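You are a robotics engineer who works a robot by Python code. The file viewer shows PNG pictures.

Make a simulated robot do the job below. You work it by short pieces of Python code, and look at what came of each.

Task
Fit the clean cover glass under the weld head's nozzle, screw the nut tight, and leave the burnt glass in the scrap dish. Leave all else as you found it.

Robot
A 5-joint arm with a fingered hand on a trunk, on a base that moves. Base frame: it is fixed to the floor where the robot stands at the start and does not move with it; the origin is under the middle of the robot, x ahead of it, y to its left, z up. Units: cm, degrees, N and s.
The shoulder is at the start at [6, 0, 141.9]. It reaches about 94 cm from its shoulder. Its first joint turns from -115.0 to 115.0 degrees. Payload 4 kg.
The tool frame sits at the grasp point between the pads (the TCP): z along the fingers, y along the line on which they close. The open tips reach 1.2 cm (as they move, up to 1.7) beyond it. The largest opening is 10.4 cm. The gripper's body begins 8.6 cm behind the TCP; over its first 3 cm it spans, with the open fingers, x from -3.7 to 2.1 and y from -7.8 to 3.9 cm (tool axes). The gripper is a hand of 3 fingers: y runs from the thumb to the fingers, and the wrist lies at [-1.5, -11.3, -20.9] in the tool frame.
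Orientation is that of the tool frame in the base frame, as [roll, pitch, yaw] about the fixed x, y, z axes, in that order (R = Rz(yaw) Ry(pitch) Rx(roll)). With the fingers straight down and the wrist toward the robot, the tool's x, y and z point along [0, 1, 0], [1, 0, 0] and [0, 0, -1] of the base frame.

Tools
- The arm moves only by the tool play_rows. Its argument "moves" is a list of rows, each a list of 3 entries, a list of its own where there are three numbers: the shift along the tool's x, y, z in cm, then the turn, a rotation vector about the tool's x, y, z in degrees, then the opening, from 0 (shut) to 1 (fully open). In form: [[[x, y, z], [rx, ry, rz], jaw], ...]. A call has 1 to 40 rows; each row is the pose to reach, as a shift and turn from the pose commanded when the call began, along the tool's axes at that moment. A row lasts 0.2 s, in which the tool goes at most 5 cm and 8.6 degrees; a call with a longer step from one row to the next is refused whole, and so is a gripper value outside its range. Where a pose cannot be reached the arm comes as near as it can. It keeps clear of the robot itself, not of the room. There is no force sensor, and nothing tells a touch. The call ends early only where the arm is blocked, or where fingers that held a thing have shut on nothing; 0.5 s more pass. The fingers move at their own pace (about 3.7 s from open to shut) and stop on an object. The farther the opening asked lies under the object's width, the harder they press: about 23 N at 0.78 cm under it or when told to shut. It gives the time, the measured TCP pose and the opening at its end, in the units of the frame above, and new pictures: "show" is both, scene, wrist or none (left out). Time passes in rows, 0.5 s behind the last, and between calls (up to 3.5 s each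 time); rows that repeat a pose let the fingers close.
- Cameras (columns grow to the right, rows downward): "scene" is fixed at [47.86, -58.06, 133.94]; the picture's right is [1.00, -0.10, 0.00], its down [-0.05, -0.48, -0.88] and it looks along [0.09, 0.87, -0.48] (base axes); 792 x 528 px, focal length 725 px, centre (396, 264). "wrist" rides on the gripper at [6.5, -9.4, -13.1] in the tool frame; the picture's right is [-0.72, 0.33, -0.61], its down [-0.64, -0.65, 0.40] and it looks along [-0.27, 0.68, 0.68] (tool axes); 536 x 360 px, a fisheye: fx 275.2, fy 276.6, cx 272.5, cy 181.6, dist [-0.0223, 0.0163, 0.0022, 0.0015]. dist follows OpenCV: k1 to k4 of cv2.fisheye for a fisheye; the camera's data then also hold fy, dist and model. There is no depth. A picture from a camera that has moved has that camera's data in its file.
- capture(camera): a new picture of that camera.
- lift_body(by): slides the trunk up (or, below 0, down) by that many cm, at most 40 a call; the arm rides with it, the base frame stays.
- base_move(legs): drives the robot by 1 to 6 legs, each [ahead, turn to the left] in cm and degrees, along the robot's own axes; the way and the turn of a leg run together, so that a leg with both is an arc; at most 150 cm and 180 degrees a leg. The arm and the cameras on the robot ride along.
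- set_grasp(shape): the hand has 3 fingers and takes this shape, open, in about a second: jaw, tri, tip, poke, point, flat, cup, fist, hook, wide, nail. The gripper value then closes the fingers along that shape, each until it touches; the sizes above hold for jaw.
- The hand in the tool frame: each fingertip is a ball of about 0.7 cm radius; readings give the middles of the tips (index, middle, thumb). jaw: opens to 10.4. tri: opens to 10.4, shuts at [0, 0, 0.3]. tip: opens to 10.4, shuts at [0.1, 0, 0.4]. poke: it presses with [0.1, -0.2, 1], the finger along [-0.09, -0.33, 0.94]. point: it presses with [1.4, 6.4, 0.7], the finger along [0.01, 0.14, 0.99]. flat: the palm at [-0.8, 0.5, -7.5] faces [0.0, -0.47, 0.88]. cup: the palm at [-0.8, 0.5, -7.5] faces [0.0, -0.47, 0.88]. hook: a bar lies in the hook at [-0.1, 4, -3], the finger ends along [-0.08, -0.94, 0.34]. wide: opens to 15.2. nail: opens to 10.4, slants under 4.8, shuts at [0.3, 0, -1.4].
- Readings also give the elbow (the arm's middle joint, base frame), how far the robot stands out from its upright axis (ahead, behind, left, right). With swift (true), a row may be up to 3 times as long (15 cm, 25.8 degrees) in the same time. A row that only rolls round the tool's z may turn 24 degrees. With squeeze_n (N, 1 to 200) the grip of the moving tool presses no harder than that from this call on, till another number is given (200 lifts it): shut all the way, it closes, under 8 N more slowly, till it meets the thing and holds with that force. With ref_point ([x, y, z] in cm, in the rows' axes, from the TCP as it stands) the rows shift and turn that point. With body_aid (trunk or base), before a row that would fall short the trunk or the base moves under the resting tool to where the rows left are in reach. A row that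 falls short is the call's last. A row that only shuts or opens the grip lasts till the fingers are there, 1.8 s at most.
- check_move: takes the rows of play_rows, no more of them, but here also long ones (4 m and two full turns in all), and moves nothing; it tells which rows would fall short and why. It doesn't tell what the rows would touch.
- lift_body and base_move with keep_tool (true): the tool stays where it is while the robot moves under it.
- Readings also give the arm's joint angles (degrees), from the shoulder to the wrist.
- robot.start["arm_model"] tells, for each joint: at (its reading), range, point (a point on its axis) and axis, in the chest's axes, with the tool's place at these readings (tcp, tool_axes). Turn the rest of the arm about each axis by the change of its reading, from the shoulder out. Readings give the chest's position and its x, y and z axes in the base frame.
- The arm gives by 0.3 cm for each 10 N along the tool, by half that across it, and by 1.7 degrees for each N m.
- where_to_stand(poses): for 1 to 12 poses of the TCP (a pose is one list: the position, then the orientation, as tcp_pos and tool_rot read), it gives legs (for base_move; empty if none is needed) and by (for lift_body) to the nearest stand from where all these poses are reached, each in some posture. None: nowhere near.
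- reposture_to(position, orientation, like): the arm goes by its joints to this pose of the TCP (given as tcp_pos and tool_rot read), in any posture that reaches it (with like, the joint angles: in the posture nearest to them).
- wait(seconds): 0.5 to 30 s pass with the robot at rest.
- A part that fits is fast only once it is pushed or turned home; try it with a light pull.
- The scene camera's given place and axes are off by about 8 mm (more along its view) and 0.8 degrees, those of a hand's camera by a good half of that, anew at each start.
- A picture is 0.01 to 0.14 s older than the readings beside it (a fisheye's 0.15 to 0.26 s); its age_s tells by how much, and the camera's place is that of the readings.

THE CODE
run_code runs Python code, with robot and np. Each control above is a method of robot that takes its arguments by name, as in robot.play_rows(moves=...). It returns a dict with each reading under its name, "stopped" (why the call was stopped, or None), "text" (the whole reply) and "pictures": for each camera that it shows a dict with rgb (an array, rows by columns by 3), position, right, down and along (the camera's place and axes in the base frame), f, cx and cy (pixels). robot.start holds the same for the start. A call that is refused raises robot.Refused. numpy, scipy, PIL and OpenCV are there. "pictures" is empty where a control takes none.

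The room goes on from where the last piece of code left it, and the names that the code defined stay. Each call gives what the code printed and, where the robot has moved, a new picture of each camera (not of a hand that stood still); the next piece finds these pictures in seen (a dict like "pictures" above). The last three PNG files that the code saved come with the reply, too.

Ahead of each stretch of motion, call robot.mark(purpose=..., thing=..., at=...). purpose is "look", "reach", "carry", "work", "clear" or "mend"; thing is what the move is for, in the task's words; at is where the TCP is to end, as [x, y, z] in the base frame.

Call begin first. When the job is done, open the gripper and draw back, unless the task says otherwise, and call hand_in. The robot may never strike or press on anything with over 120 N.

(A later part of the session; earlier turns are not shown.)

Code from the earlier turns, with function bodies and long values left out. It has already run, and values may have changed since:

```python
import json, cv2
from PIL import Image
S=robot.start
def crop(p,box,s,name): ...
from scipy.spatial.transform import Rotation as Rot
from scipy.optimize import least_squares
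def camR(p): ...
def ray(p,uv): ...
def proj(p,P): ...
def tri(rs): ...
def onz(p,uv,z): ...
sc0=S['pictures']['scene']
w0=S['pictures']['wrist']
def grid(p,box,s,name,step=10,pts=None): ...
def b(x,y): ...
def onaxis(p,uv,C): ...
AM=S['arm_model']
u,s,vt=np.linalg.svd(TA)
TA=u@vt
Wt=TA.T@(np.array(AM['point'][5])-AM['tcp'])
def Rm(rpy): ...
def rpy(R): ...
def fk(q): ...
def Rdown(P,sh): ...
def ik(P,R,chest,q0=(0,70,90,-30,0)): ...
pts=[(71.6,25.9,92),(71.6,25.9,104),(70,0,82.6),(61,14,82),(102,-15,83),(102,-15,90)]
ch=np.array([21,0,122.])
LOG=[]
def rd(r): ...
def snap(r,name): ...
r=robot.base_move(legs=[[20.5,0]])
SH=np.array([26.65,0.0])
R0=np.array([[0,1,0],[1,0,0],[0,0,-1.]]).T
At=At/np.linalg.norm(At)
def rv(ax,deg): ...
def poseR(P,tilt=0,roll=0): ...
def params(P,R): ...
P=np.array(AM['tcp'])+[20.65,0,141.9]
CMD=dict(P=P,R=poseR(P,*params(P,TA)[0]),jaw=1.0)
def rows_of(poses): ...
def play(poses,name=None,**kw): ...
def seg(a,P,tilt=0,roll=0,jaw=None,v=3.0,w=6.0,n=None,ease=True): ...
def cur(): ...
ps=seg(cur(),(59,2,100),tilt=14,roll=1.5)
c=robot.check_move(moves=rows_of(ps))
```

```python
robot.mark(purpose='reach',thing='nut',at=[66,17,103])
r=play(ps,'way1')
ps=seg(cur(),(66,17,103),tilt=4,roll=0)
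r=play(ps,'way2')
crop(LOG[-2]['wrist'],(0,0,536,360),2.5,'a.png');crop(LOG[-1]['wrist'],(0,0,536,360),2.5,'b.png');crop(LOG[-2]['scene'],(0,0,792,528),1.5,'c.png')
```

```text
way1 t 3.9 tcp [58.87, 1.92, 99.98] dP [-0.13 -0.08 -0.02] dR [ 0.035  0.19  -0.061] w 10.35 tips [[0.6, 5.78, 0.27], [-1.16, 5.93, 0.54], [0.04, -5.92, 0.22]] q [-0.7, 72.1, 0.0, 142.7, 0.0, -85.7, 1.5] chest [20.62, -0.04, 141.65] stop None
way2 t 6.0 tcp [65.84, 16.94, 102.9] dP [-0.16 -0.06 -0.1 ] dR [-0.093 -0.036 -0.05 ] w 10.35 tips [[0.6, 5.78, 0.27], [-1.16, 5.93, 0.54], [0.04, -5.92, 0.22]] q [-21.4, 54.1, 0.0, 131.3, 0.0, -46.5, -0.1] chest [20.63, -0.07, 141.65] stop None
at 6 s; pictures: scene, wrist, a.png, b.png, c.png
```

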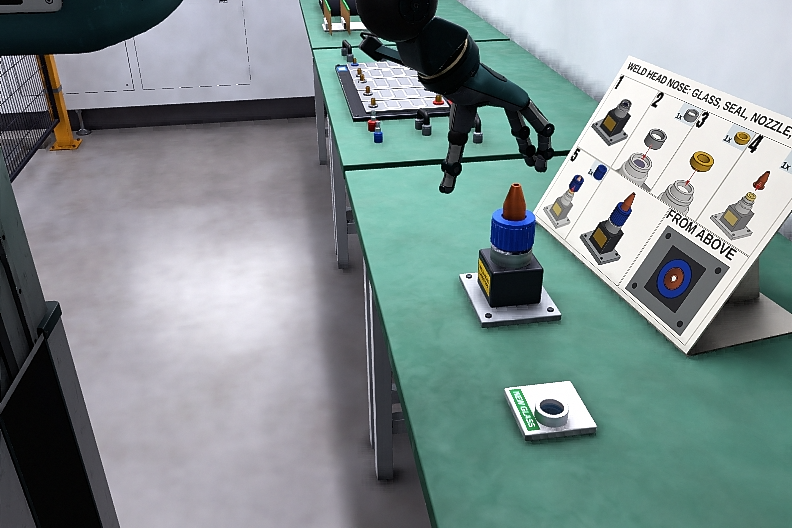

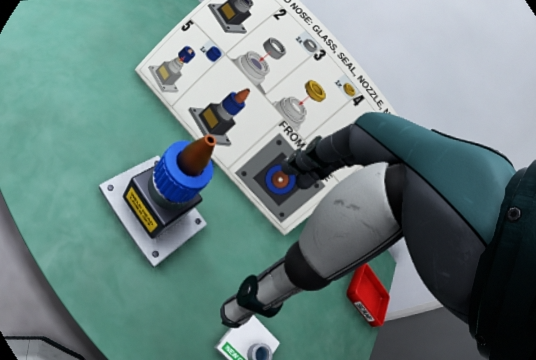

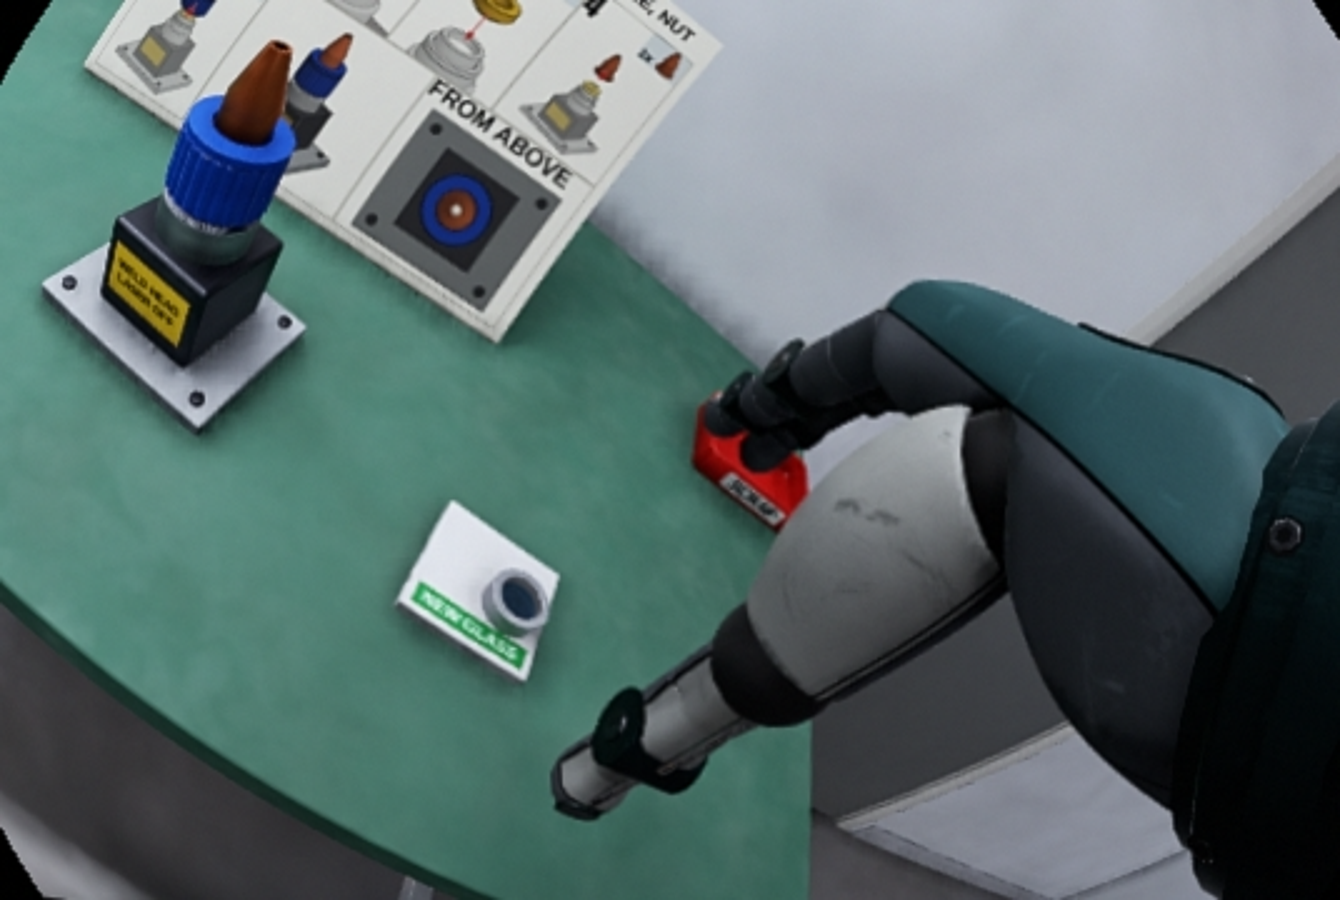

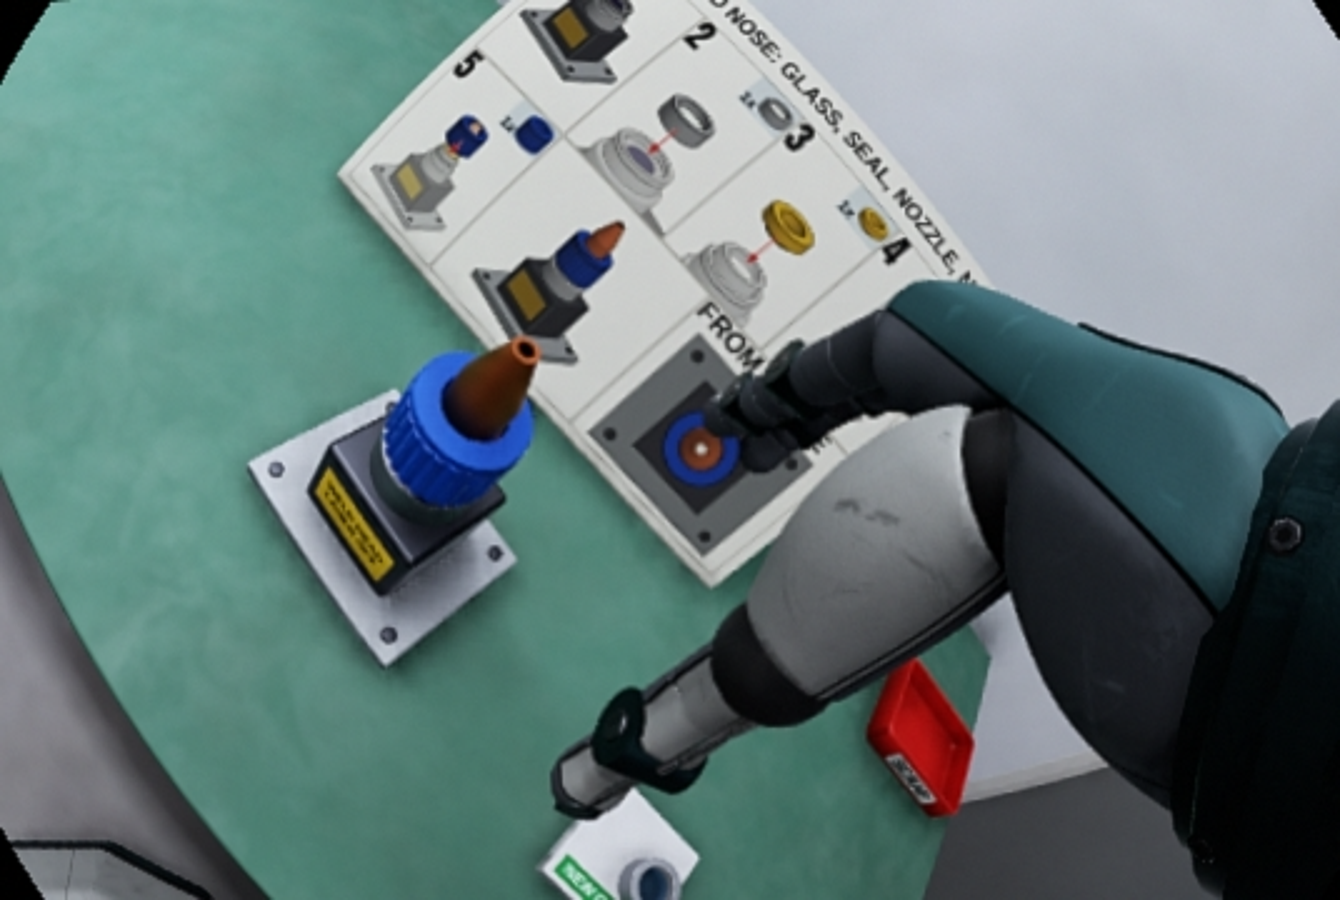

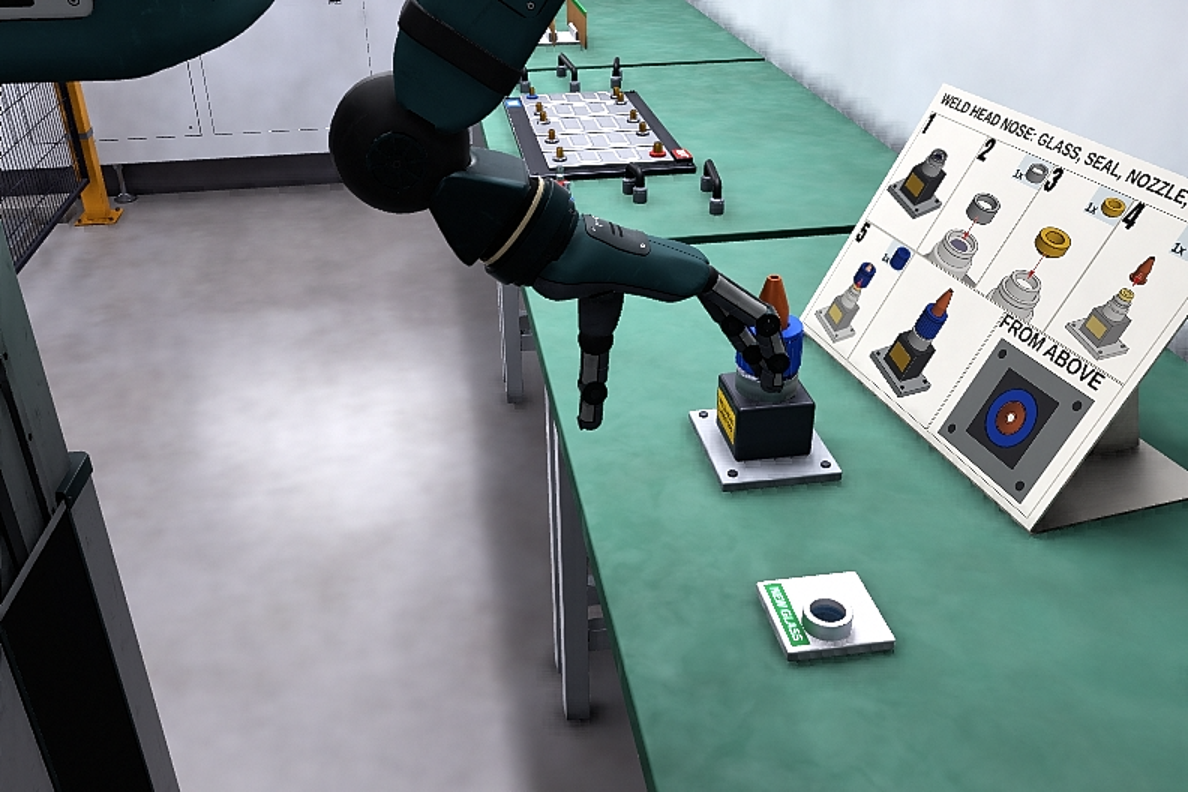

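```python
robot.mark(purpose='reach',thing='nut',at=[71.6,25.9,102])
r=play(seg(cur(),(71.6,25.9,102),tilt=0,roll=0),'way3')
r=robot.lift_body(by=-20,keep_tool=True); print(r['text']); snap(r,'lowered')
crop(LOG[-1]['wrist'],(0,0,536,360),2.5,'b.png');crop(LOG[-1]['scene'],(380,0,640,340),3,'c.png')
```

```text
way3 t 7.4 tcp [71.54, 25.75, 101.92] dP [-0.06 -0.15 -0.08] dR [-0.176 -0.095  0.015] w 10.35 tips [[0.6, 5.78, 0.27], [-1.16, 5.93, 0.54], [0.04, -5.92, 0.22]] q [-28.2, 57.0, 0.0, 112.8, 0.0, -26.8, -0.3] chest [20.65, -0.04, 141.66] stop None
t: 10.8
tcp_pos: [71.57, 25.85, 102.01]
tool_rot: [179.8, 0.1, 118.3]
gripper_width: 10.35
shape: jaw
fingertips: [[0.6, 5.78, 0.27], [-1.16, 5.93, 0.54], [0.04, -5.92, 0.22]]
joint angles: [-28.3, 25.9, 0.0, 121.6, 0.0, -4.6, -0.2]
elbow: [42.76, 8.4, 151.09]
trunk travel left (down, up): [-73.2, 25.8]
robot x, y, heading: [20.79, -0.2, -0.2]
stands out: [58.5, 28.6, 32.6, 32.6]
chest position: [20.5, 0.01, 122.1]
chest axes: [[1.0, -0.0015, 0.0], [0.0015, 1.0, -0.0001], [0.0, 0.0001, 1.0]]
at 11 s; pictures: scene, wrist, b.png, c.png
```

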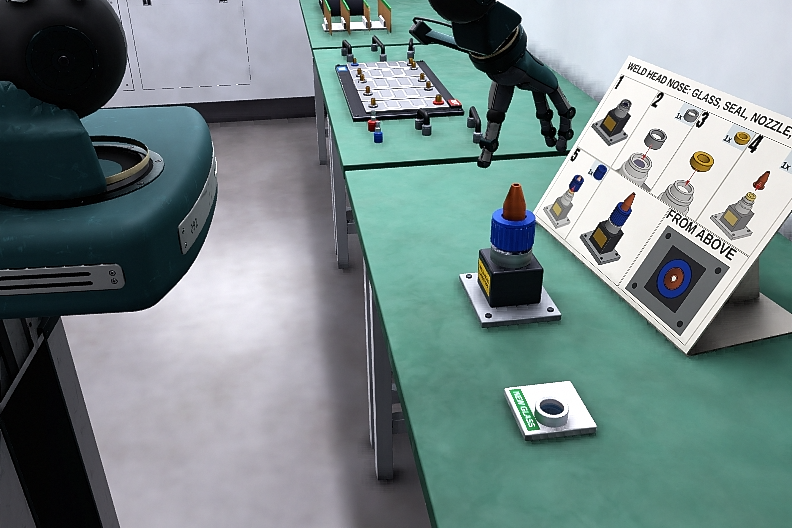

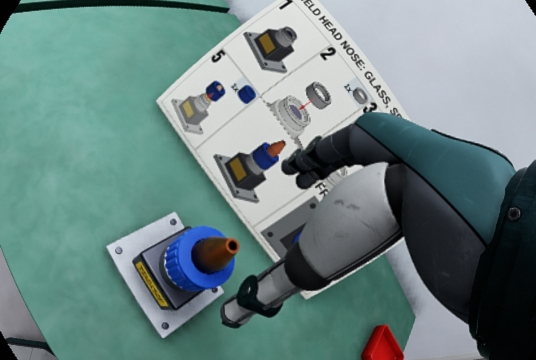

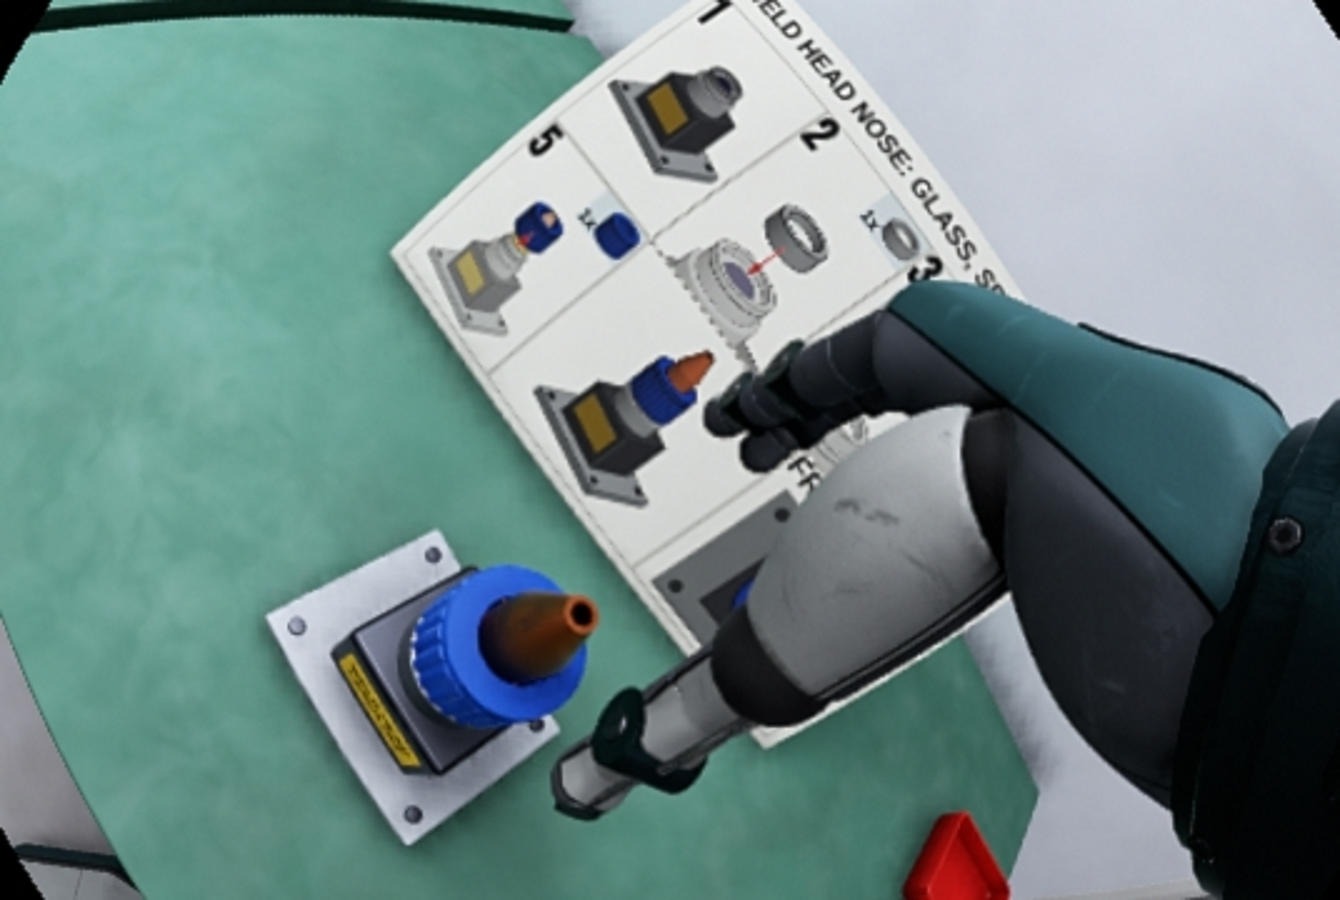

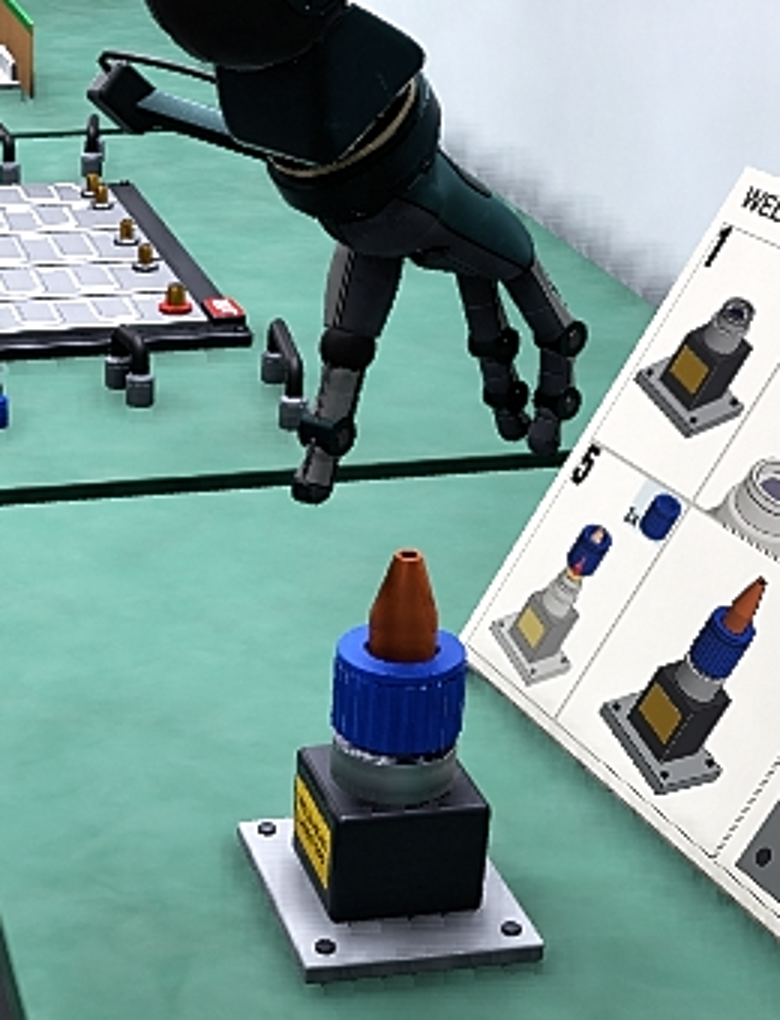

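```python
from PIL import ImageDraw
E={e['name']:e for e in LOG}
def w25(x,y): return (x/2.5-.5,y/2.5-.5)
def a4(x,y): return (520+x/4-.5,40+y/4-.5)
raw={
('start','scene'):dict(sNL=b(116,425),sNR=b(193,582),sFR=b(441,557),tip=(515.5,184.3),pNL=(503.3,388),pFL=(569.5,380),pFR=(596.5,426),pNR=(524.5,435),cR=a4(668,1258),cL=a4(52,690),dTL=a4(593,783),dTR=a4(792,921),dBL=a4(457,982),dBR=a4(639,1135),dC=a4(615,954),kNL=b(77,416),kNR=b(168,613),kFR=b(484,580)),
('start','wrist'):dict(pNL=(39,80),pFL=(50,62.7),pFR=(85,78),pNR=(80.5,97.3),cR=(53,35.7),dBR=(44.7,20.8)),
('driven','wrist'):dict(pFL=(10,119),pFR=(63,138),pNR=(56,180),cR=(21,64)),
('way1','wrist'):dict(sNL=w25(69,283),sNR=w25(197,399),sFR=w25(285,322),tip=w25(281,46),pNL=w25(396,600),pFL=w25(454,500),pFR=w25(560,574),pNR=w25(527,678),cR=w25(498,341),cL=w25(84,66),dTL=w25(436,129),dTR=w25(541,203),dBL=w25(371,219),dBR=w25(479,291),dC=w25(456,210),kNL=w25(42,284),kNR=w25(198,429),kFR=w25(306,326)),
('way2','wrist'):dict(sNL=w25(276,469),sNR=w25(389,635),sFR=w25(495,553),tip=w25(526,350),cR=w25(711,587),cL=w25(338,174),dTL=w25(697,355),dBL=w25(610,434),dBR=w25(705,536),dC=w25(701,449),kNL=w25(248,464),kNR=w25(385,666),kFR=w25(517,560),pNL=w25(541,867),pFR=w25(699,858)),
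('lowered','wrist'):dict(sNL=w25(297,626),sNR=w25(413,815),sFL=w25(433,554),tip=w25(582,615),cL=w25(390,252),cR=w25(765,748),dBL=w25(675,585),dTL=w25(782,514),kNL=w25(266,617),kNR=w25(408,845)),
}
def refine(img,k,uv):
    g=cv2.cvtColor(img,cv2.COLOR_RGB2GRAY).astype(np.float32)
    if k[0] in 'pck':
        g=img[:,:,0].astype(np.float32)
        c=cv2.cornerSubPix(g,np.array([[uv]],np.float32),(3,3),(-1,-1),(3,30,.01))[0,0]
        return tuple(c) if np.linalg.norm(c-uv)<1.2 else uv
    return uv
OBS=[]
for (n,c),d in raw.items():
    for k,uv in d.items(): OBS.append([n,c,k,np.array(refine(E[n][c]['rgb'],k,uv),float)])
def montage(obs,name,h=8,s=7,cols=12):
    W=2*h*s; im=Image.new('RGB',(W*cols,W*((len(obs)-1)//cols+1)))
    for i,(n,c,k,uv) in enumerate(obs):
        M=np.array([[s,0,W/2-.5-s*uv[0]],[0,s,W/2-.5-s*uv[1]]],float)
        t=Image.fromarray(cv2.warpAffine(E[n][c]['rgb'],M,(W,W),flags=cv2.INTER_CUBIC)); d=ImageDraw.Draw(t)
        d.line([(W/2-4,W/2),(W/2+4,W/2)],fill=(255,0,255));d.line([(W/2,W/2-4),(W/2,W/2+4)],fill=(255,0,255));d.text((2,2),n+c[0]+' '+k,fill=(255,255,0))
        im.paste(t,(W*(i%cols),W*(i//cols)))
    im.save(name)
montage(OBS,'a.png')
TO=[]
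for n in ['start','driven','way1','way2','lowered']:
    e=E[n]
    for i in range(3):
        Pw=np.array(e['tcp_pos'])+Rm(e['tool_rot'])@e['fingertips'][i]
        TO.append([n,'scene','f%d'%i,proj(e['scene'],Pw)[0]])
        if n=='lowered': TO.append([n,'wrist','f%d'%i,proj(e['wrist'],Pw)[0]])
    R=Rm(e['tool_rot']); print(R.T@(e['wrist']['position']-np.array(e['tcp_pos'])),(R.T@camR(e['wrist'])).T.ravel())
montage(TO,'b.png',h=22,s=5,cols=6)
print([(t[0],t[1],t[2],t[3]) for t in TO])
```

```text
[  6.606  -9.41  -13.209] [-0.718  0.326 -0.615 -0.641 -0.653  0.404 -0.269  0.684  0.678]
[  6.578  -9.516 -13.246] [-0.719  0.326 -0.614 -0.64  -0.653  0.404 -0.269  0.684  0.678]
[  6.646  -9.428 -13.069] [-0.719  0.323 -0.615 -0.64  -0.653  0.406 -0.27   0.685  0.676]
[  6.52   -9.355 -13.216] [-0.719  0.327 -0.613 -0.641 -0.653  0.404 -0.268  0.684  0.679]
[  6.45   -9.382 -13.214] [-0.718  0.327 -0.614 -0.642 -0.652  0.403 -0.269  0.684  0.678]
[('start', 'scene', 'f0', array([171.744, 426.82 ])), ('start', 'scene', 'f1', array([157.639, 445.592])), ('start', 'scene', 'f2', array([ 83.816, 440.28 ])), ('driven', 'scene', 'f0', array([452.399, 410.289])), ('driven', 'scene', 'f1', array([445.79 , 428.037])), ('driven', 'scene', 'f2', array([336.119, 425.257])), ('way1', 'scene', 'f0', array([506.258, 251.234])), ('way1', 'scene', 'f1', array([512.421, 262.247])), ('way1', 'scene', 'f2', array([389.463, 284.022])), ('way2', 'scene', 'f0', array([527.961, 165.559])), ('way2', 'scene', 'f1', array([538.077, 172.396])), ('way2', 'scene', 'f2', array([443.542, 191.313])), ('lowered', 'scene', 'f0', array([548.777, 146.597])), ('lowered', 'wrist', 'f0', array([283.933, 172.416])), ('lowered', 'scene', 'f1', array([559.202, 152.261])), ('lowered', 'wrist', 'f1', array([297.922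, 187.145])), ('lowered', 'scene', 'f2', array([481.867, 166.318])), ('lowered', 'wrist', 'f2', array([225.298, 318.857]))]
at 11 s; pictures: a.png, b.png
```

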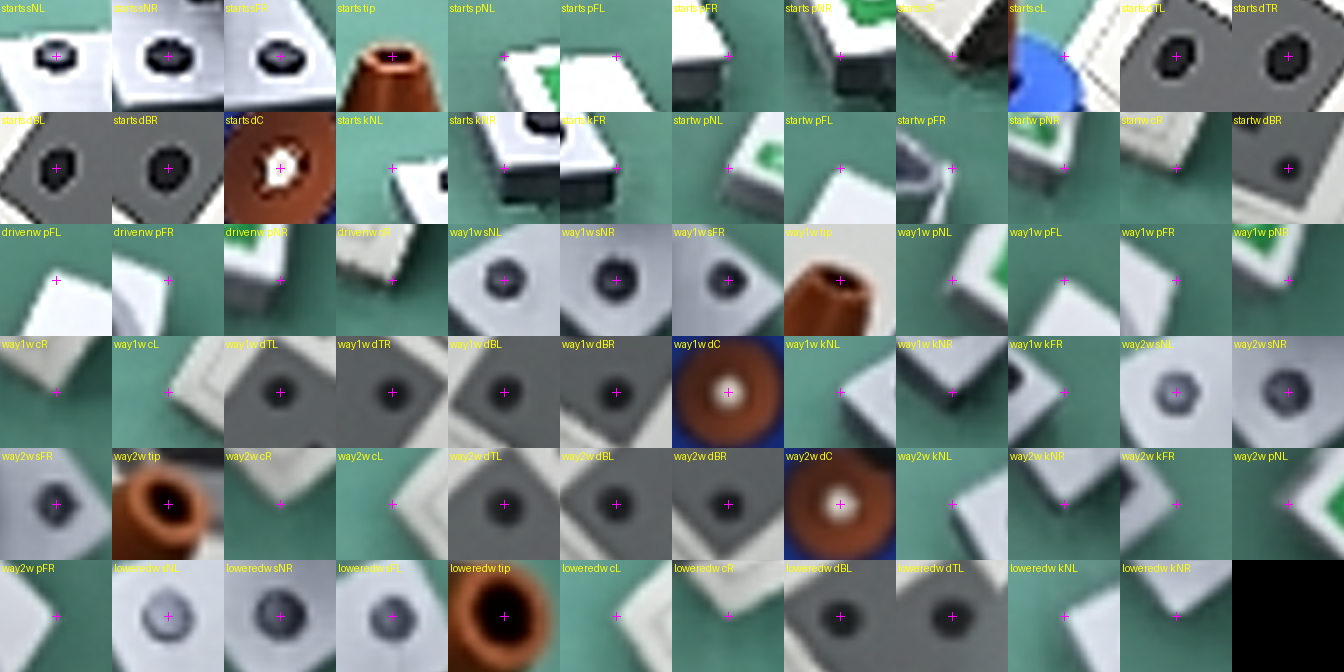

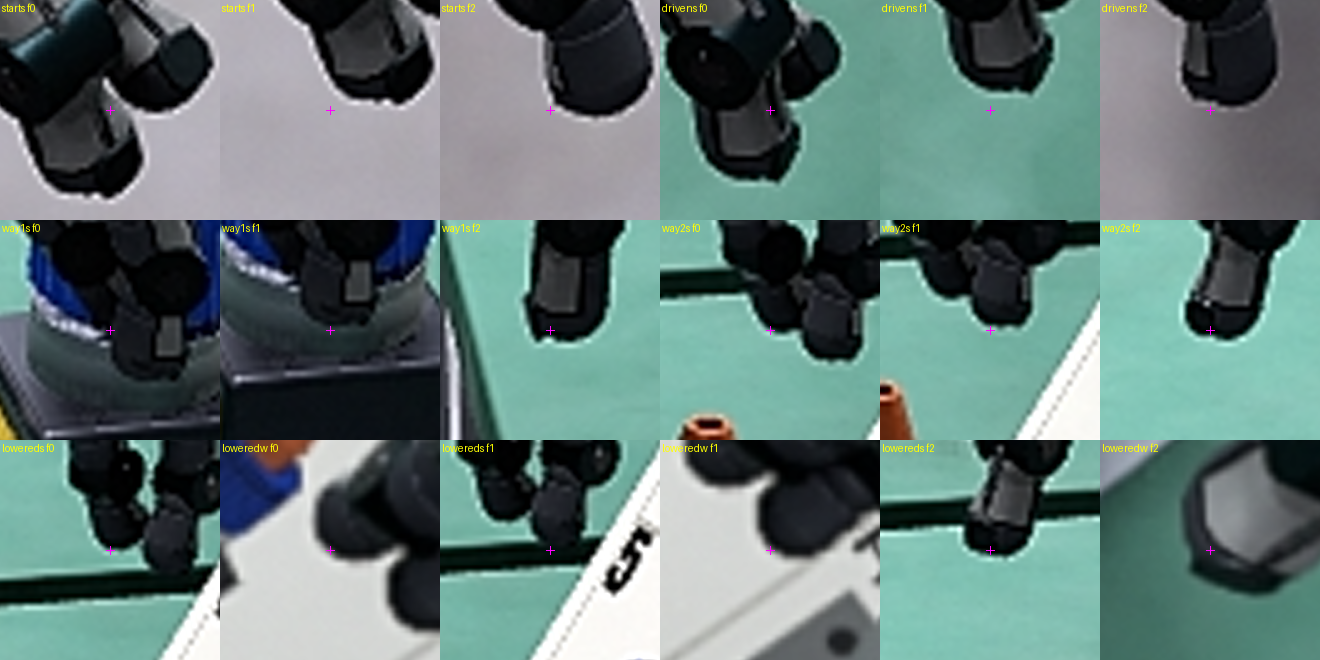

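```python
offs=[(12.4,-7.6),(11,-10),(10.6,-8.4),(7,-9.6),(4,-11.6),(4.4,-9.6),None,(2.4,-7.4),(3.2,-5),(1.8,-5.4),(2.4,-6.2),(2,-4.4),(1.6,-5.4),(5,-6),(1.6,-5.8),(5.6,-6.6),(1.8,-4.8),(8,-5)]
TOB=[[t[0],t[1],t[2],t[3]+o] for t,o in zip(TO,offs) if o is not None]
for o in OBS:
    if o[:3]==['way1','wrist','kNR']: o[3]=o[3]+[0,-1]
for e in LOG:
    p,R=fk(e['joint angles']); print(e['name'],np.array(e['tcp_pos'])-p, e['wrist']['position']-(p+R@[6.55,-9.42,-13.17]),Rot.from_matrix(Rm(e['tool_rot'])@R.T).as_rotvec(degrees=True))
def corr(p,x,dv=None):
    R=camR(p); q=dict(p); q['position']=np.array(p['position'])+R@x[:3]; R=R@Rot.from_rotvec(x[3:6],degrees=True).as_matrix()
    if dv is not None:
        q['position']=q['position']+dv[:3]; R=Rot.from_rotvec(dv[3:],degrees=True).as_matrix()@R
    q['right'],q['down'],q['along']=R.T; return q
def BA(OBS,TOB,verbose=True,wt=1.):
    keys=sorted({o[2] for o in OBS if sum(a[2]==o[2] for a in OBS)>1 or o[2]=='sFL'}); views=sorted({o[0] for o in OBS if o[1]=='wrist'})
    L0=[tri([ray(E[o[0]][o[1]],o[3]) for o in OBS if o[2]==k])[0] if k!='sFL' else np.array([76,32,82.]) for k in keys]
    x0=np.r_[np.zeros(12+6*len(views)),np.ravel(L0)]
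    def un(x): return x[:6],x[6:12],dict(zip(views,x[12:12+6*len(views)].reshape(-1,6))),dict(zip(keys,x[12+6*len(views):].reshape(-1,3)))
    def f(x):
        xs,xw,dv,L=un(x); cs=corr(sc0,xs); cw={n:corr(E[n]['wrist'],xw,dv[n]) for n in views}; res=[]
        for n,c,k,uv in OBS:
            if k in L: res+=list((proj(cs if c=='scene' else cw[n],L[k])[0]-uv)/(0.25 if k[0] in 'dt' else 0.45 if k[0] in 'spk' else .9))
        for n,c,k,uv in TOB:
            e=E[n];Pw=np.array(e['tcp_pos'])+Rm(e['tool_rot'])@e['fingertips'][int(k[1])]
            res+=list(wt*(proj(cs if c=='scene' else corr(e['wrist'],xw),Pw)[0]-uv)/2.)
        res+=list(xs[:3]/.8)+list(xs[3:]/.6)+list(xw[:3]/.35)+list(xw[3:]/.35)
        for n in views: res+=list(dv[n][:3]/.06)+list(dv[n][3:]/.07)
        zs=np.array([L[k][2] for k in ('sNL','sNR','sFR','sFL')]); res+=list((zs-zs.mean())/.02)
        zs=np.array([L[k][2] for k in ('pNL','pNR','pFR','pFL')]); res+=list((zs-zs.mean())/.02)
        zs=np.array([L[k][2] for k in ('kNL','kNR','kFR')]); res+=list((zs-zs.mean())/.02)
        res+=list((L['sNL']+L['sFR']-L['sNR']-L['sFL'])[:2]/.03)
        return np.array(res)
    r=least_squares(f,x0); xs,xw,dv,L=un(r.x); sd=un(np.sqrt(np.diag(np.linalg.inv(r.jac.T@r.jac))))
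    if verbose:
        print('cost',2*r.cost,len(r.fun)-len(x0)); print('xs',xs,sd[0]);print('xw',xw,sd[1])
        for n in views: print(n,dv[n])
        for k in keys: print(k,L[k],sd[3][k])
        print('centre',(L['sNL']+L['sFR']+L['sNR']+L['sFL'])/4)
    return xs,xw,dv,L
xs,xw,dv,L=BA(OBS,TOB)
_=BA(OBS,TOB,False,0.01); print(_[0],_[1],_[3]['tip'])
```

```text
start [ -0.036   0.038 141.775] [ -0.014   0.074 141.843] [0.103 0.009 0.007]
driven [ 20.594  -0.142 141.745] [ 20.516  -0.056 141.783] [0.019 0.064 0.007]
way1 [ 20.557  -0.071 141.911] [ 20.594   0.03  141.836] [ 0.034  0.086 -0.044]
way2 [ 20.47   -0.097 141.746] [ 20.562  -0.053 141.81 ] [-0.069  0.077 -0.167]
way3 [ 20.598  -0.032 141.742] [ 20.649   0.056 141.872] [-0.016 -0.013 -0.131]
lowered [ 20.697  -0.005 121.926] [ 20.762  -0.059 121.955] [ 0.066 -0.082 -0.151]
cost 93.41617873148847 132
xs [ 0.092  0.204 -1.048 -0.28  -0.379  0.377] [0.184 0.19  0.17  0.148 0.136 0.117]
xw [-0.421  0.398 -0.218 -0.412  0.146 -0.035] [0.073 0.073 0.077 0.129 0.127 0.095]
driven [-0.008  0.075  0.016  0.047 -0.01   0.049]
lowered [-0.065  0.071 -0.01   0.038 -0.003  0.05 ]
start [-0.03   0.031 -0.053  0.005  0.093  0.062]
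way1 [-0.008 -0.179 -0.02  -0.141 -0.046 -0.092]
way2 [ 0.06  -0.026  0.022  0.053  0.013 -0.122]
cL [81.219 51.083 80.716] [0.24  0.326 0.295]
cR [90.099 10.174 80.382] [0.17  0.126 0.146]
dBL [88.395 23.559 82.432] [0.132 0.11  0.125]
dBR [90.507 13.766 82.476] [0.132 0.106 0.115]
dC [91.428 19.091 85.945] [0.132 0.111 0.117]
dTL [92.364 24.403 89.483] [0.132 0.114 0.117]
dTR [94.482 14.673 89.483] [0.137 0.119 0.116]
kFR [77.11  19.874 80.811] [0.117 0.099 0.114]
kNL [65.418 32.01  80.81 ] [0.091 0.095 0.116]
kNR [66.264 19.201 80.814] [0.089 0.08  0.113]
pFL [73.991  5.993 80.796] [0.096 0.086 0.085]
pFR [74.524 -1.86  80.795] [0.1   0.085 0.085]
pNL [66.092  5.566 80.787] [0.081 0.077 0.084]
pNR [66.668 -2.361 80.801] [0.084 0.077 0.083]
sFL [75.27  31.558 81.053] [0.114 0.109 0.116]
sFR [75.918 20.956 81.054] [0.111 0.095 0.115]
sNL [66.665 30.976 81.05 ] [0.091 0.093 0.116]
sNR [67.314 20.377 81.053] [0.09  0.081 0.114]
tip [71.224 25.872 97.358] [0.078 0.08  0.087]
centre [71.292 25.967 81.052]
[ 0.104 -0.191 -0.824 -0.125 -0.469  0.403] [-0.177  0.132 -0.65  -0.4    0.139  0.126] [71.031 25.958 97.997]
at 11 s; pictures: none, as the robot has not moved
```

```python
def cam(e,c):
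    if isinstance(e,str): e=[x for x in LOG if x['name']==e][-1]
    return corr(e[c],xs) if c=='scene' else corr(e[c],xw,dv.get(e['name']))
def circ(c,z,r,n=48,R=None):
    a=np.linspace(0,2*np.pi,n,endpoint=False); return np.c_[c[0]+r*np.cos(a),c[1]+r*np.sin(a),np.full(n,z)]
def view(p,ctr,h,s,pts=None):
    u,v=np.round(proj(p,ctr)[0]).astype(int); box=(u-h,v-h,u+h,v+h)
    grid(p,box,s,'_t.bmp',pts=None if pts is None else proj(p,np.vstack(pts))); return Image.open('_t.bmp').copy()
def side(ims,name):
    im=Image.new('RGB',(sum(i.width for i in ims),max(i.height for i in ims)));x=0
    for i in ims: im.paste(i,(x,0));x+=i.width
    im.save(name)
C=np.array([71.25,25.9])
m=[circ(C,92.8,2.85),circ(C,88.8,2.85),circ(C,92.8,1.7),circ(C,97.36,.6,16),circ(C,86.2,2.8),circ(C,94.2,1.45)]
side([view(cam('lowered','scene'),[*C,92],48,8,m),view(cam('way1','wrist'),[*C,92],55,7,m)],'a.png')
side([view(cam('way2','wrist'),[*C,92],48,8,m),view(cam('lowered','wrist'),[*C,92],48,8,m)],'b.png')
crop(E['lowered']['wrist'],(230,20,380,150),8,'c.png')
```

```text
at 11 s; pictures: a.png, b.png, c.png
```

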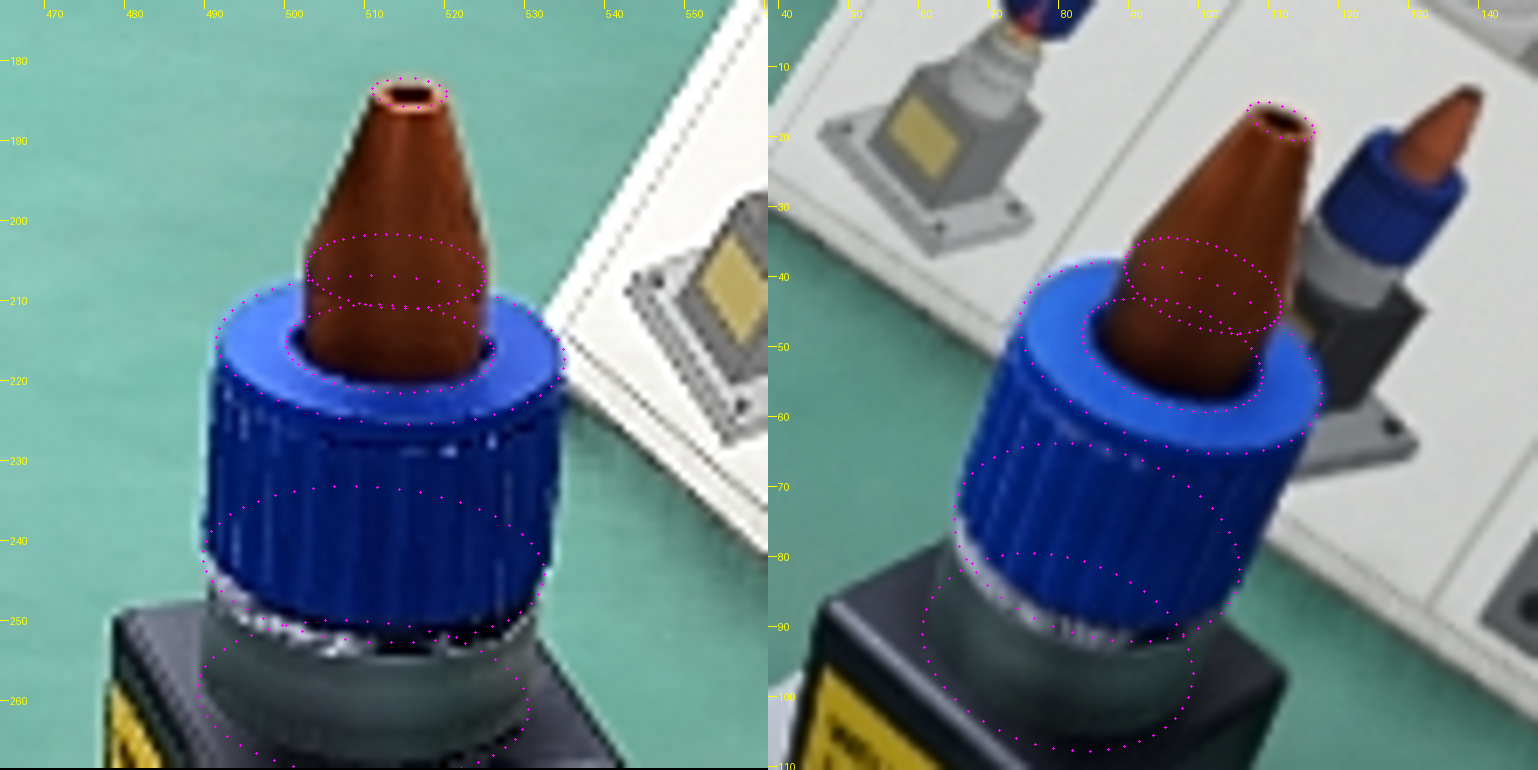

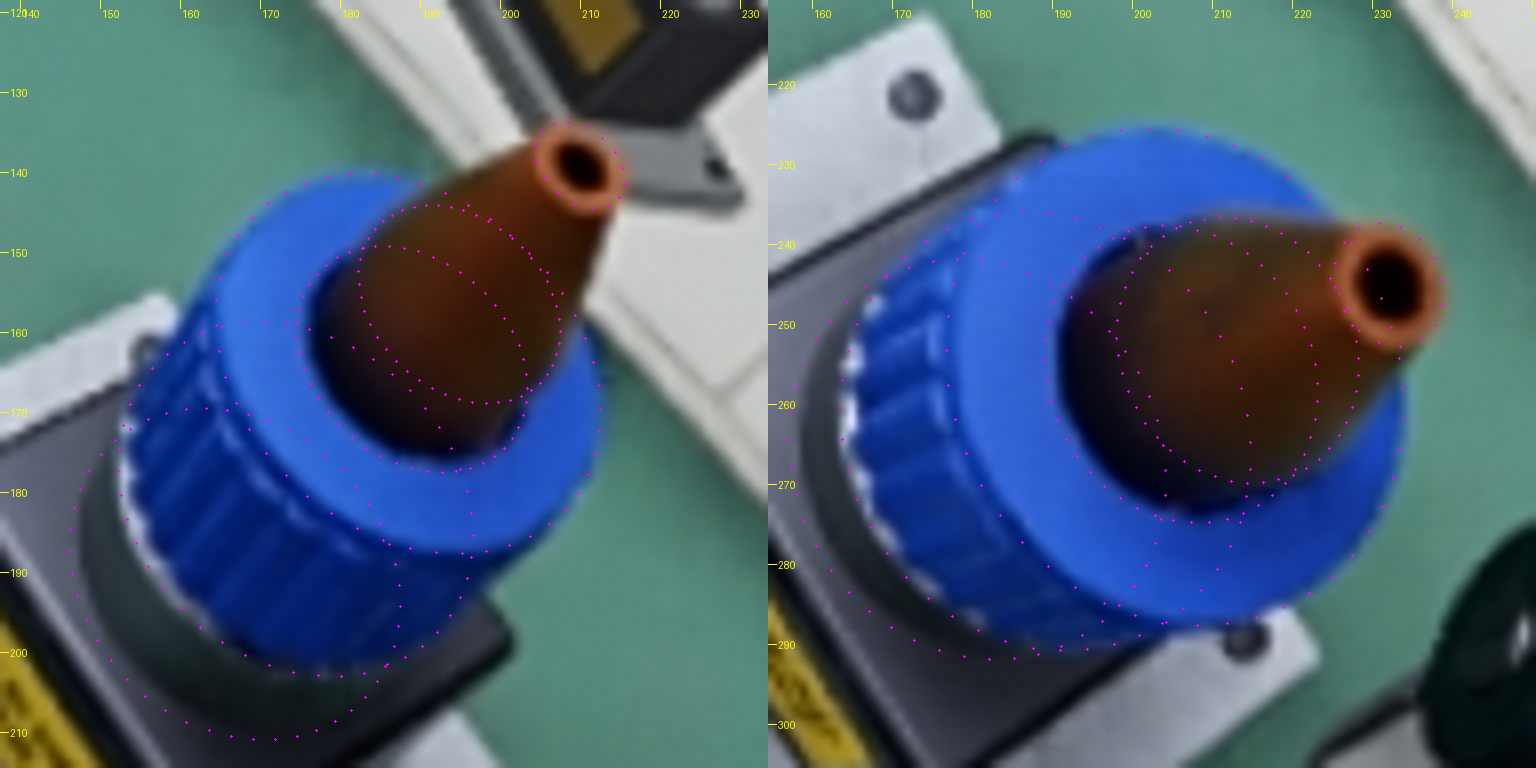

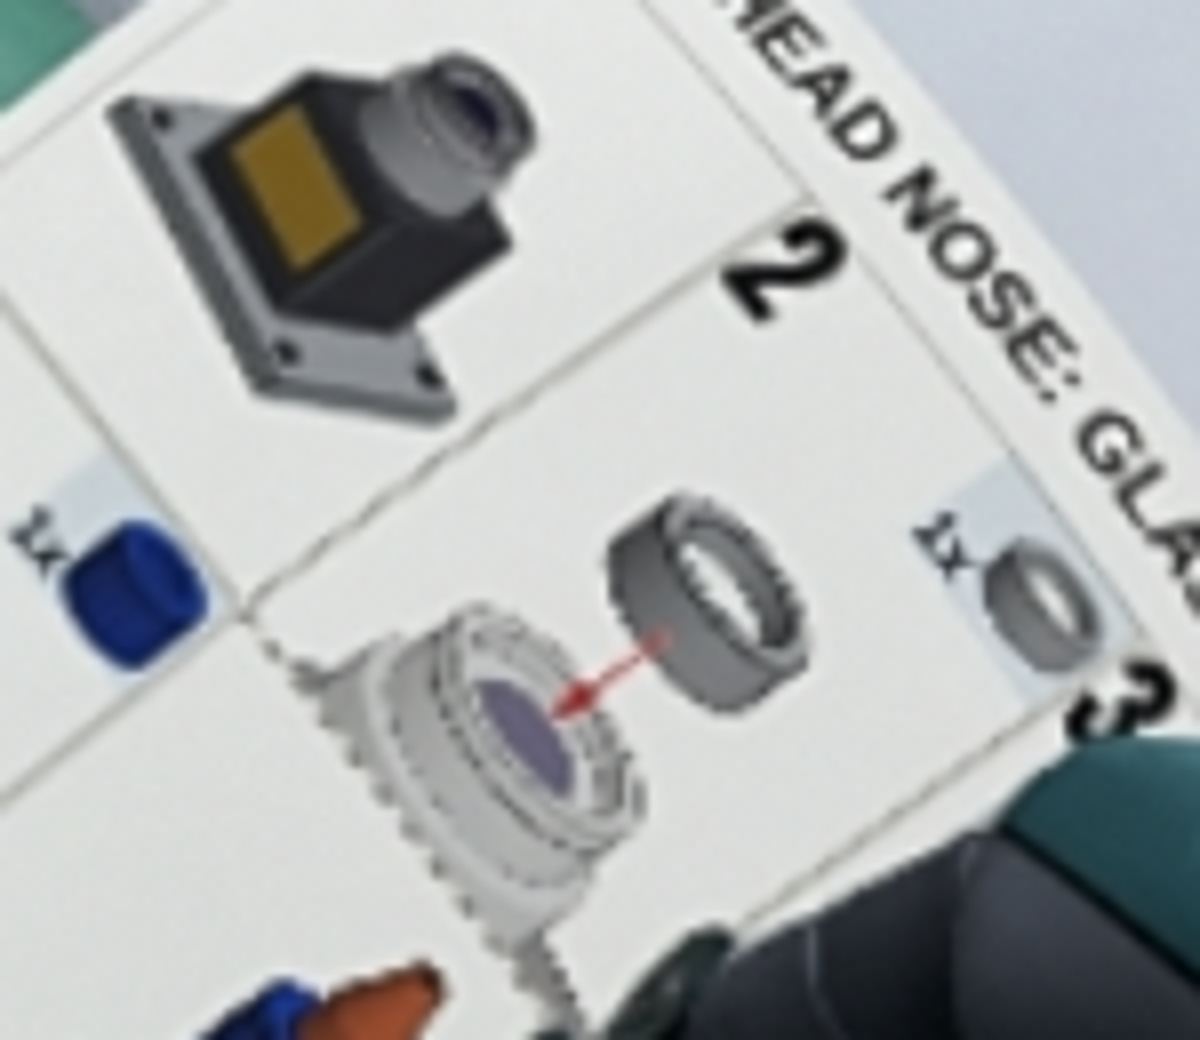

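```python
from scipy.optimize import brentq
G=np.array([-0.12,-0.05,0.33])
AL0=np.degrees(np.arctan2(*poseR([*C,0])[[1,0],1])); print(AL0)
def turnpose(psi,z,jaw,gam=0,c=None):
    c=C if c is None else c
    def mk(th):
        R=rv([0,0,1],AL0+psi)@rv([0,1,0],gam)@R0@rv([0,1,0],th); return np.array([c[0],c[1],z])-R@G,R
    def f(th):
        P,R=mk(th); W=(P+R@Wt)[:2]-SH; a=R@At; return W[0]*a[1]-W[1]*a[0]
    th=brentq(f,-70,70); P,R=mk(th); turnpose.th=th; return P,R,jaw
CH=np.array([20.66,-0.02,121.95])
for psi in (-40,-35,-30,-15,0,15,30,35,40):
    P,R,j=turnpose(psi,91.4,1); print(psi,round(turnpose.th,1),params(P,R)[0],ik(P,R,CH)[0])
def segp(a,b,**kw):
    (t,r),_=params(b[0],b[1]); return seg(a,b[0],t,r,b[2],**kw)
CAMT=np.array([6.55,-9.42,-13.17])
def est(e):
    p,R=fk(e['joint angles']); return (np.array(e['tcp_pos'])+(e['wrist']['position']-R@CAMT)+2*(p+CH))/4,R
ps=segp(cur(),turnpose(-30,91.4,0.72),v=1.5,w=5)
print(len(ps),robot.check_move(moves=rows_of(ps))['text'])
robot.mark(purpose='reach',thing='nut',at=[float(x) for x in ps[-1][0]])
r=play(ps,'atnut'); print(est(LOG[-1])[0]-CMD['P'])
def show(name='a.png',ctr=None,m=None,e=None,hs=55,hw=90):
    e=e or LOG[-1]; ctr=CMD['P'] if ctr is None else ctr
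    side([view(cam(e,'scene'),ctr,hs,385//hs,m),view(cam(e,'wrist'),ctr,hw,400//hw,m)],name)
show(m=m[:4])
```

```text
28.46946126208961
-40 35.3 [12.321 49.631] [-25.981  45.976 128.201 -43.502  49.646]
-35 28.9 [ 8.658 42.568] [-26.202  44.102 126.569 -36.332  42.584]
-30 23.6 [ 5.951 35.954] [-26.465  42.976 125.002 -30.933  35.97 ]
-15 10.8 [ 1.322 17.556] [-27.439  41.61  121.393 -21.329  17.572]
0 0.1 [0.    0.152] [-28.62   41.3   119.744 -18.048   0.167]
15 -10.5 [  1.25  -17.083] [-29.928  41.276 120.193 -19.722 -17.07 ]
30 -22.8 [  5.577 -34.903] [-31.302  41.79  122.943 -27.315 -34.893]
35 -27.8 [  8.034 -41.181] [-31.767  42.344 124.403 -31.786 -41.173]
40 -33.6 [ 11.272 -47.777] [-32.235  43.351 126.113 -37.74  -47.769]
10 every row is in reach
fingertips at the last pose, as now bent (base frame): [[77.1, 26.2, 91.7], [77.1, 24.7, 91.0], [65.3, 26.0, 91.6]]
atnut t 13.3 tcp [71.27, 25.78, 91.86] dP [-0.029 -0.097  0.11 ] dR [ 0.118 -0.004 -0.17 ] w 7.56 tips [[0.63, 4.72, 0.4], [-1.08, 4.54, 0.44], [-0.01, -4.46, 0.33]] q [-26.4, 42.9, 0.0, 125.1, 0.0, -31.1, 36.1] chest [20.5, 0.01, 122.11] stop None
[ 0.01  -0.065  0.086]
at 13 s; pictures: scene, wrist, a.png
```

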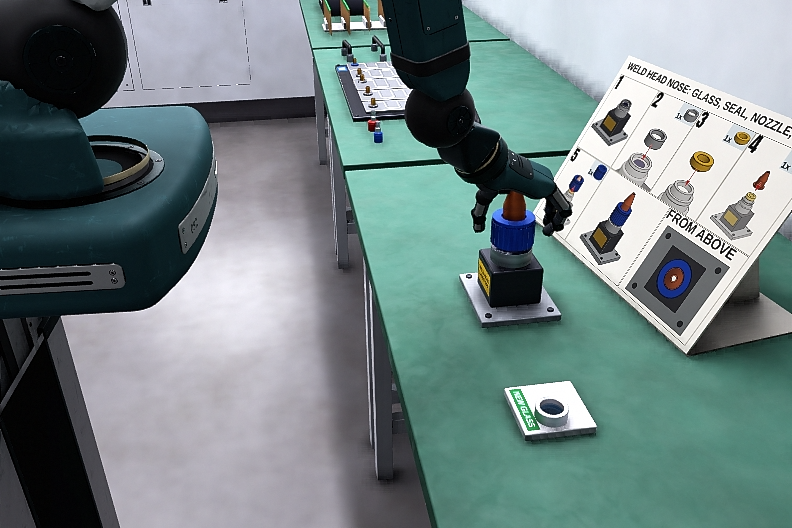

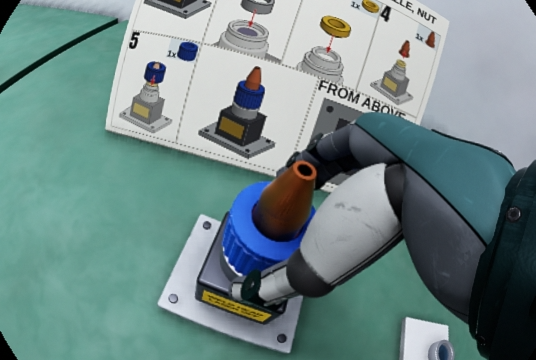

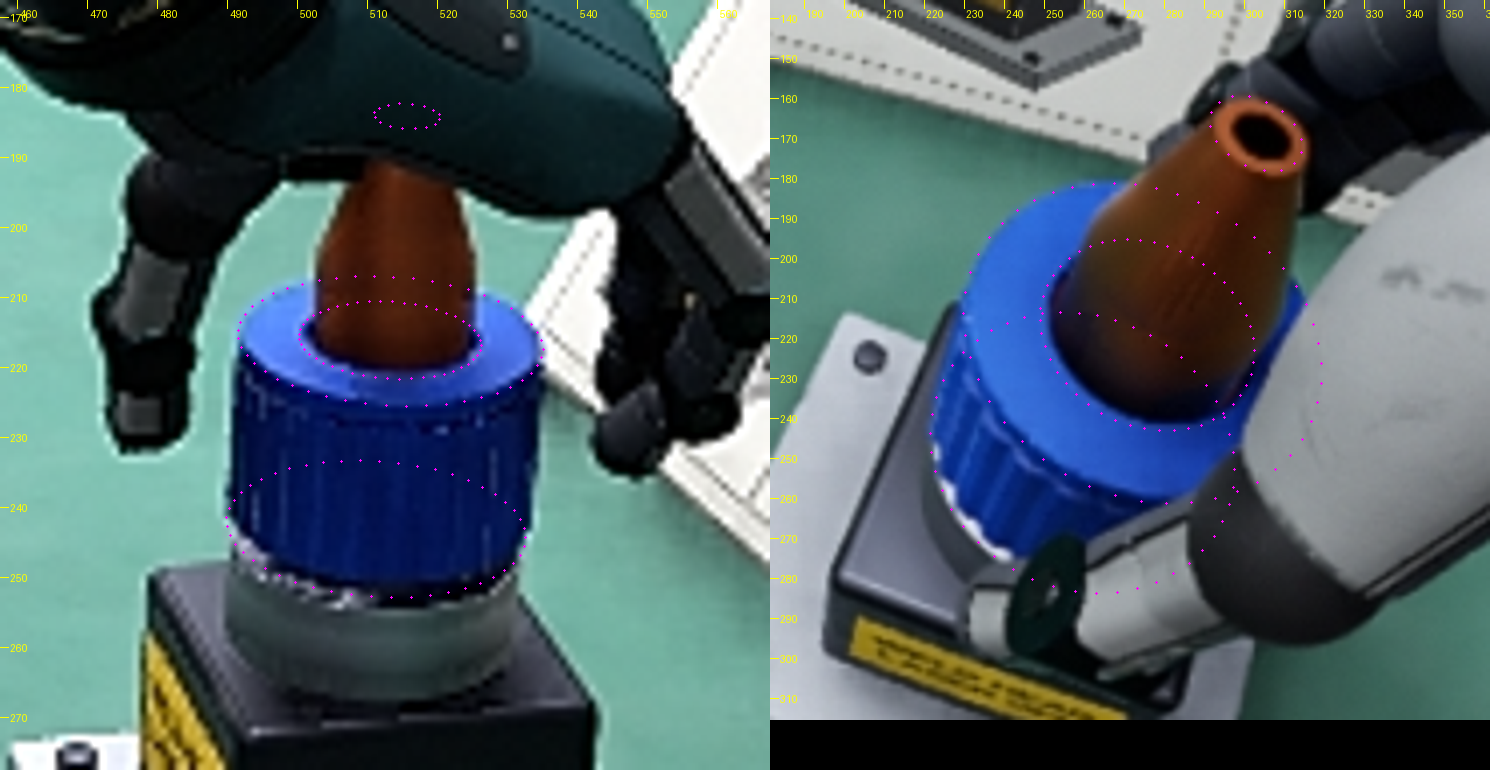

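```python
def hold(j,n=1,a=None):
    a=a or cur(); return [(a[0],a[1],j)]*n
robot.mark(purpose='work',thing='nut',at=[float(x) for x in CMD['P']])
r=play(hold(0.44,2),'grip1'); print(est(LOG[-1])[0]-CMD['P'])
show(m=m[:4])
```

```text
grip1 t 15.0 tcp [71.3, 25.8, 91.85] dP [ 0.001 -0.077  0.1  ] dR [ 0.015 -0.093 -0.11 ] w 4.82 tips [[0.56, 3.17, 0.42], [-1.08, 3.12, 0.46], [0.02, -3.29, 0.31]] q [-26.4, 43.0, 0.0, 125.1, 0.0, -31.1, 36.0] chest [20.52, 0.02, 122.11] stop None
[-0.005 -0.07   0.03 ]
at 15 s; pictures: scene, wrist, a.png
```

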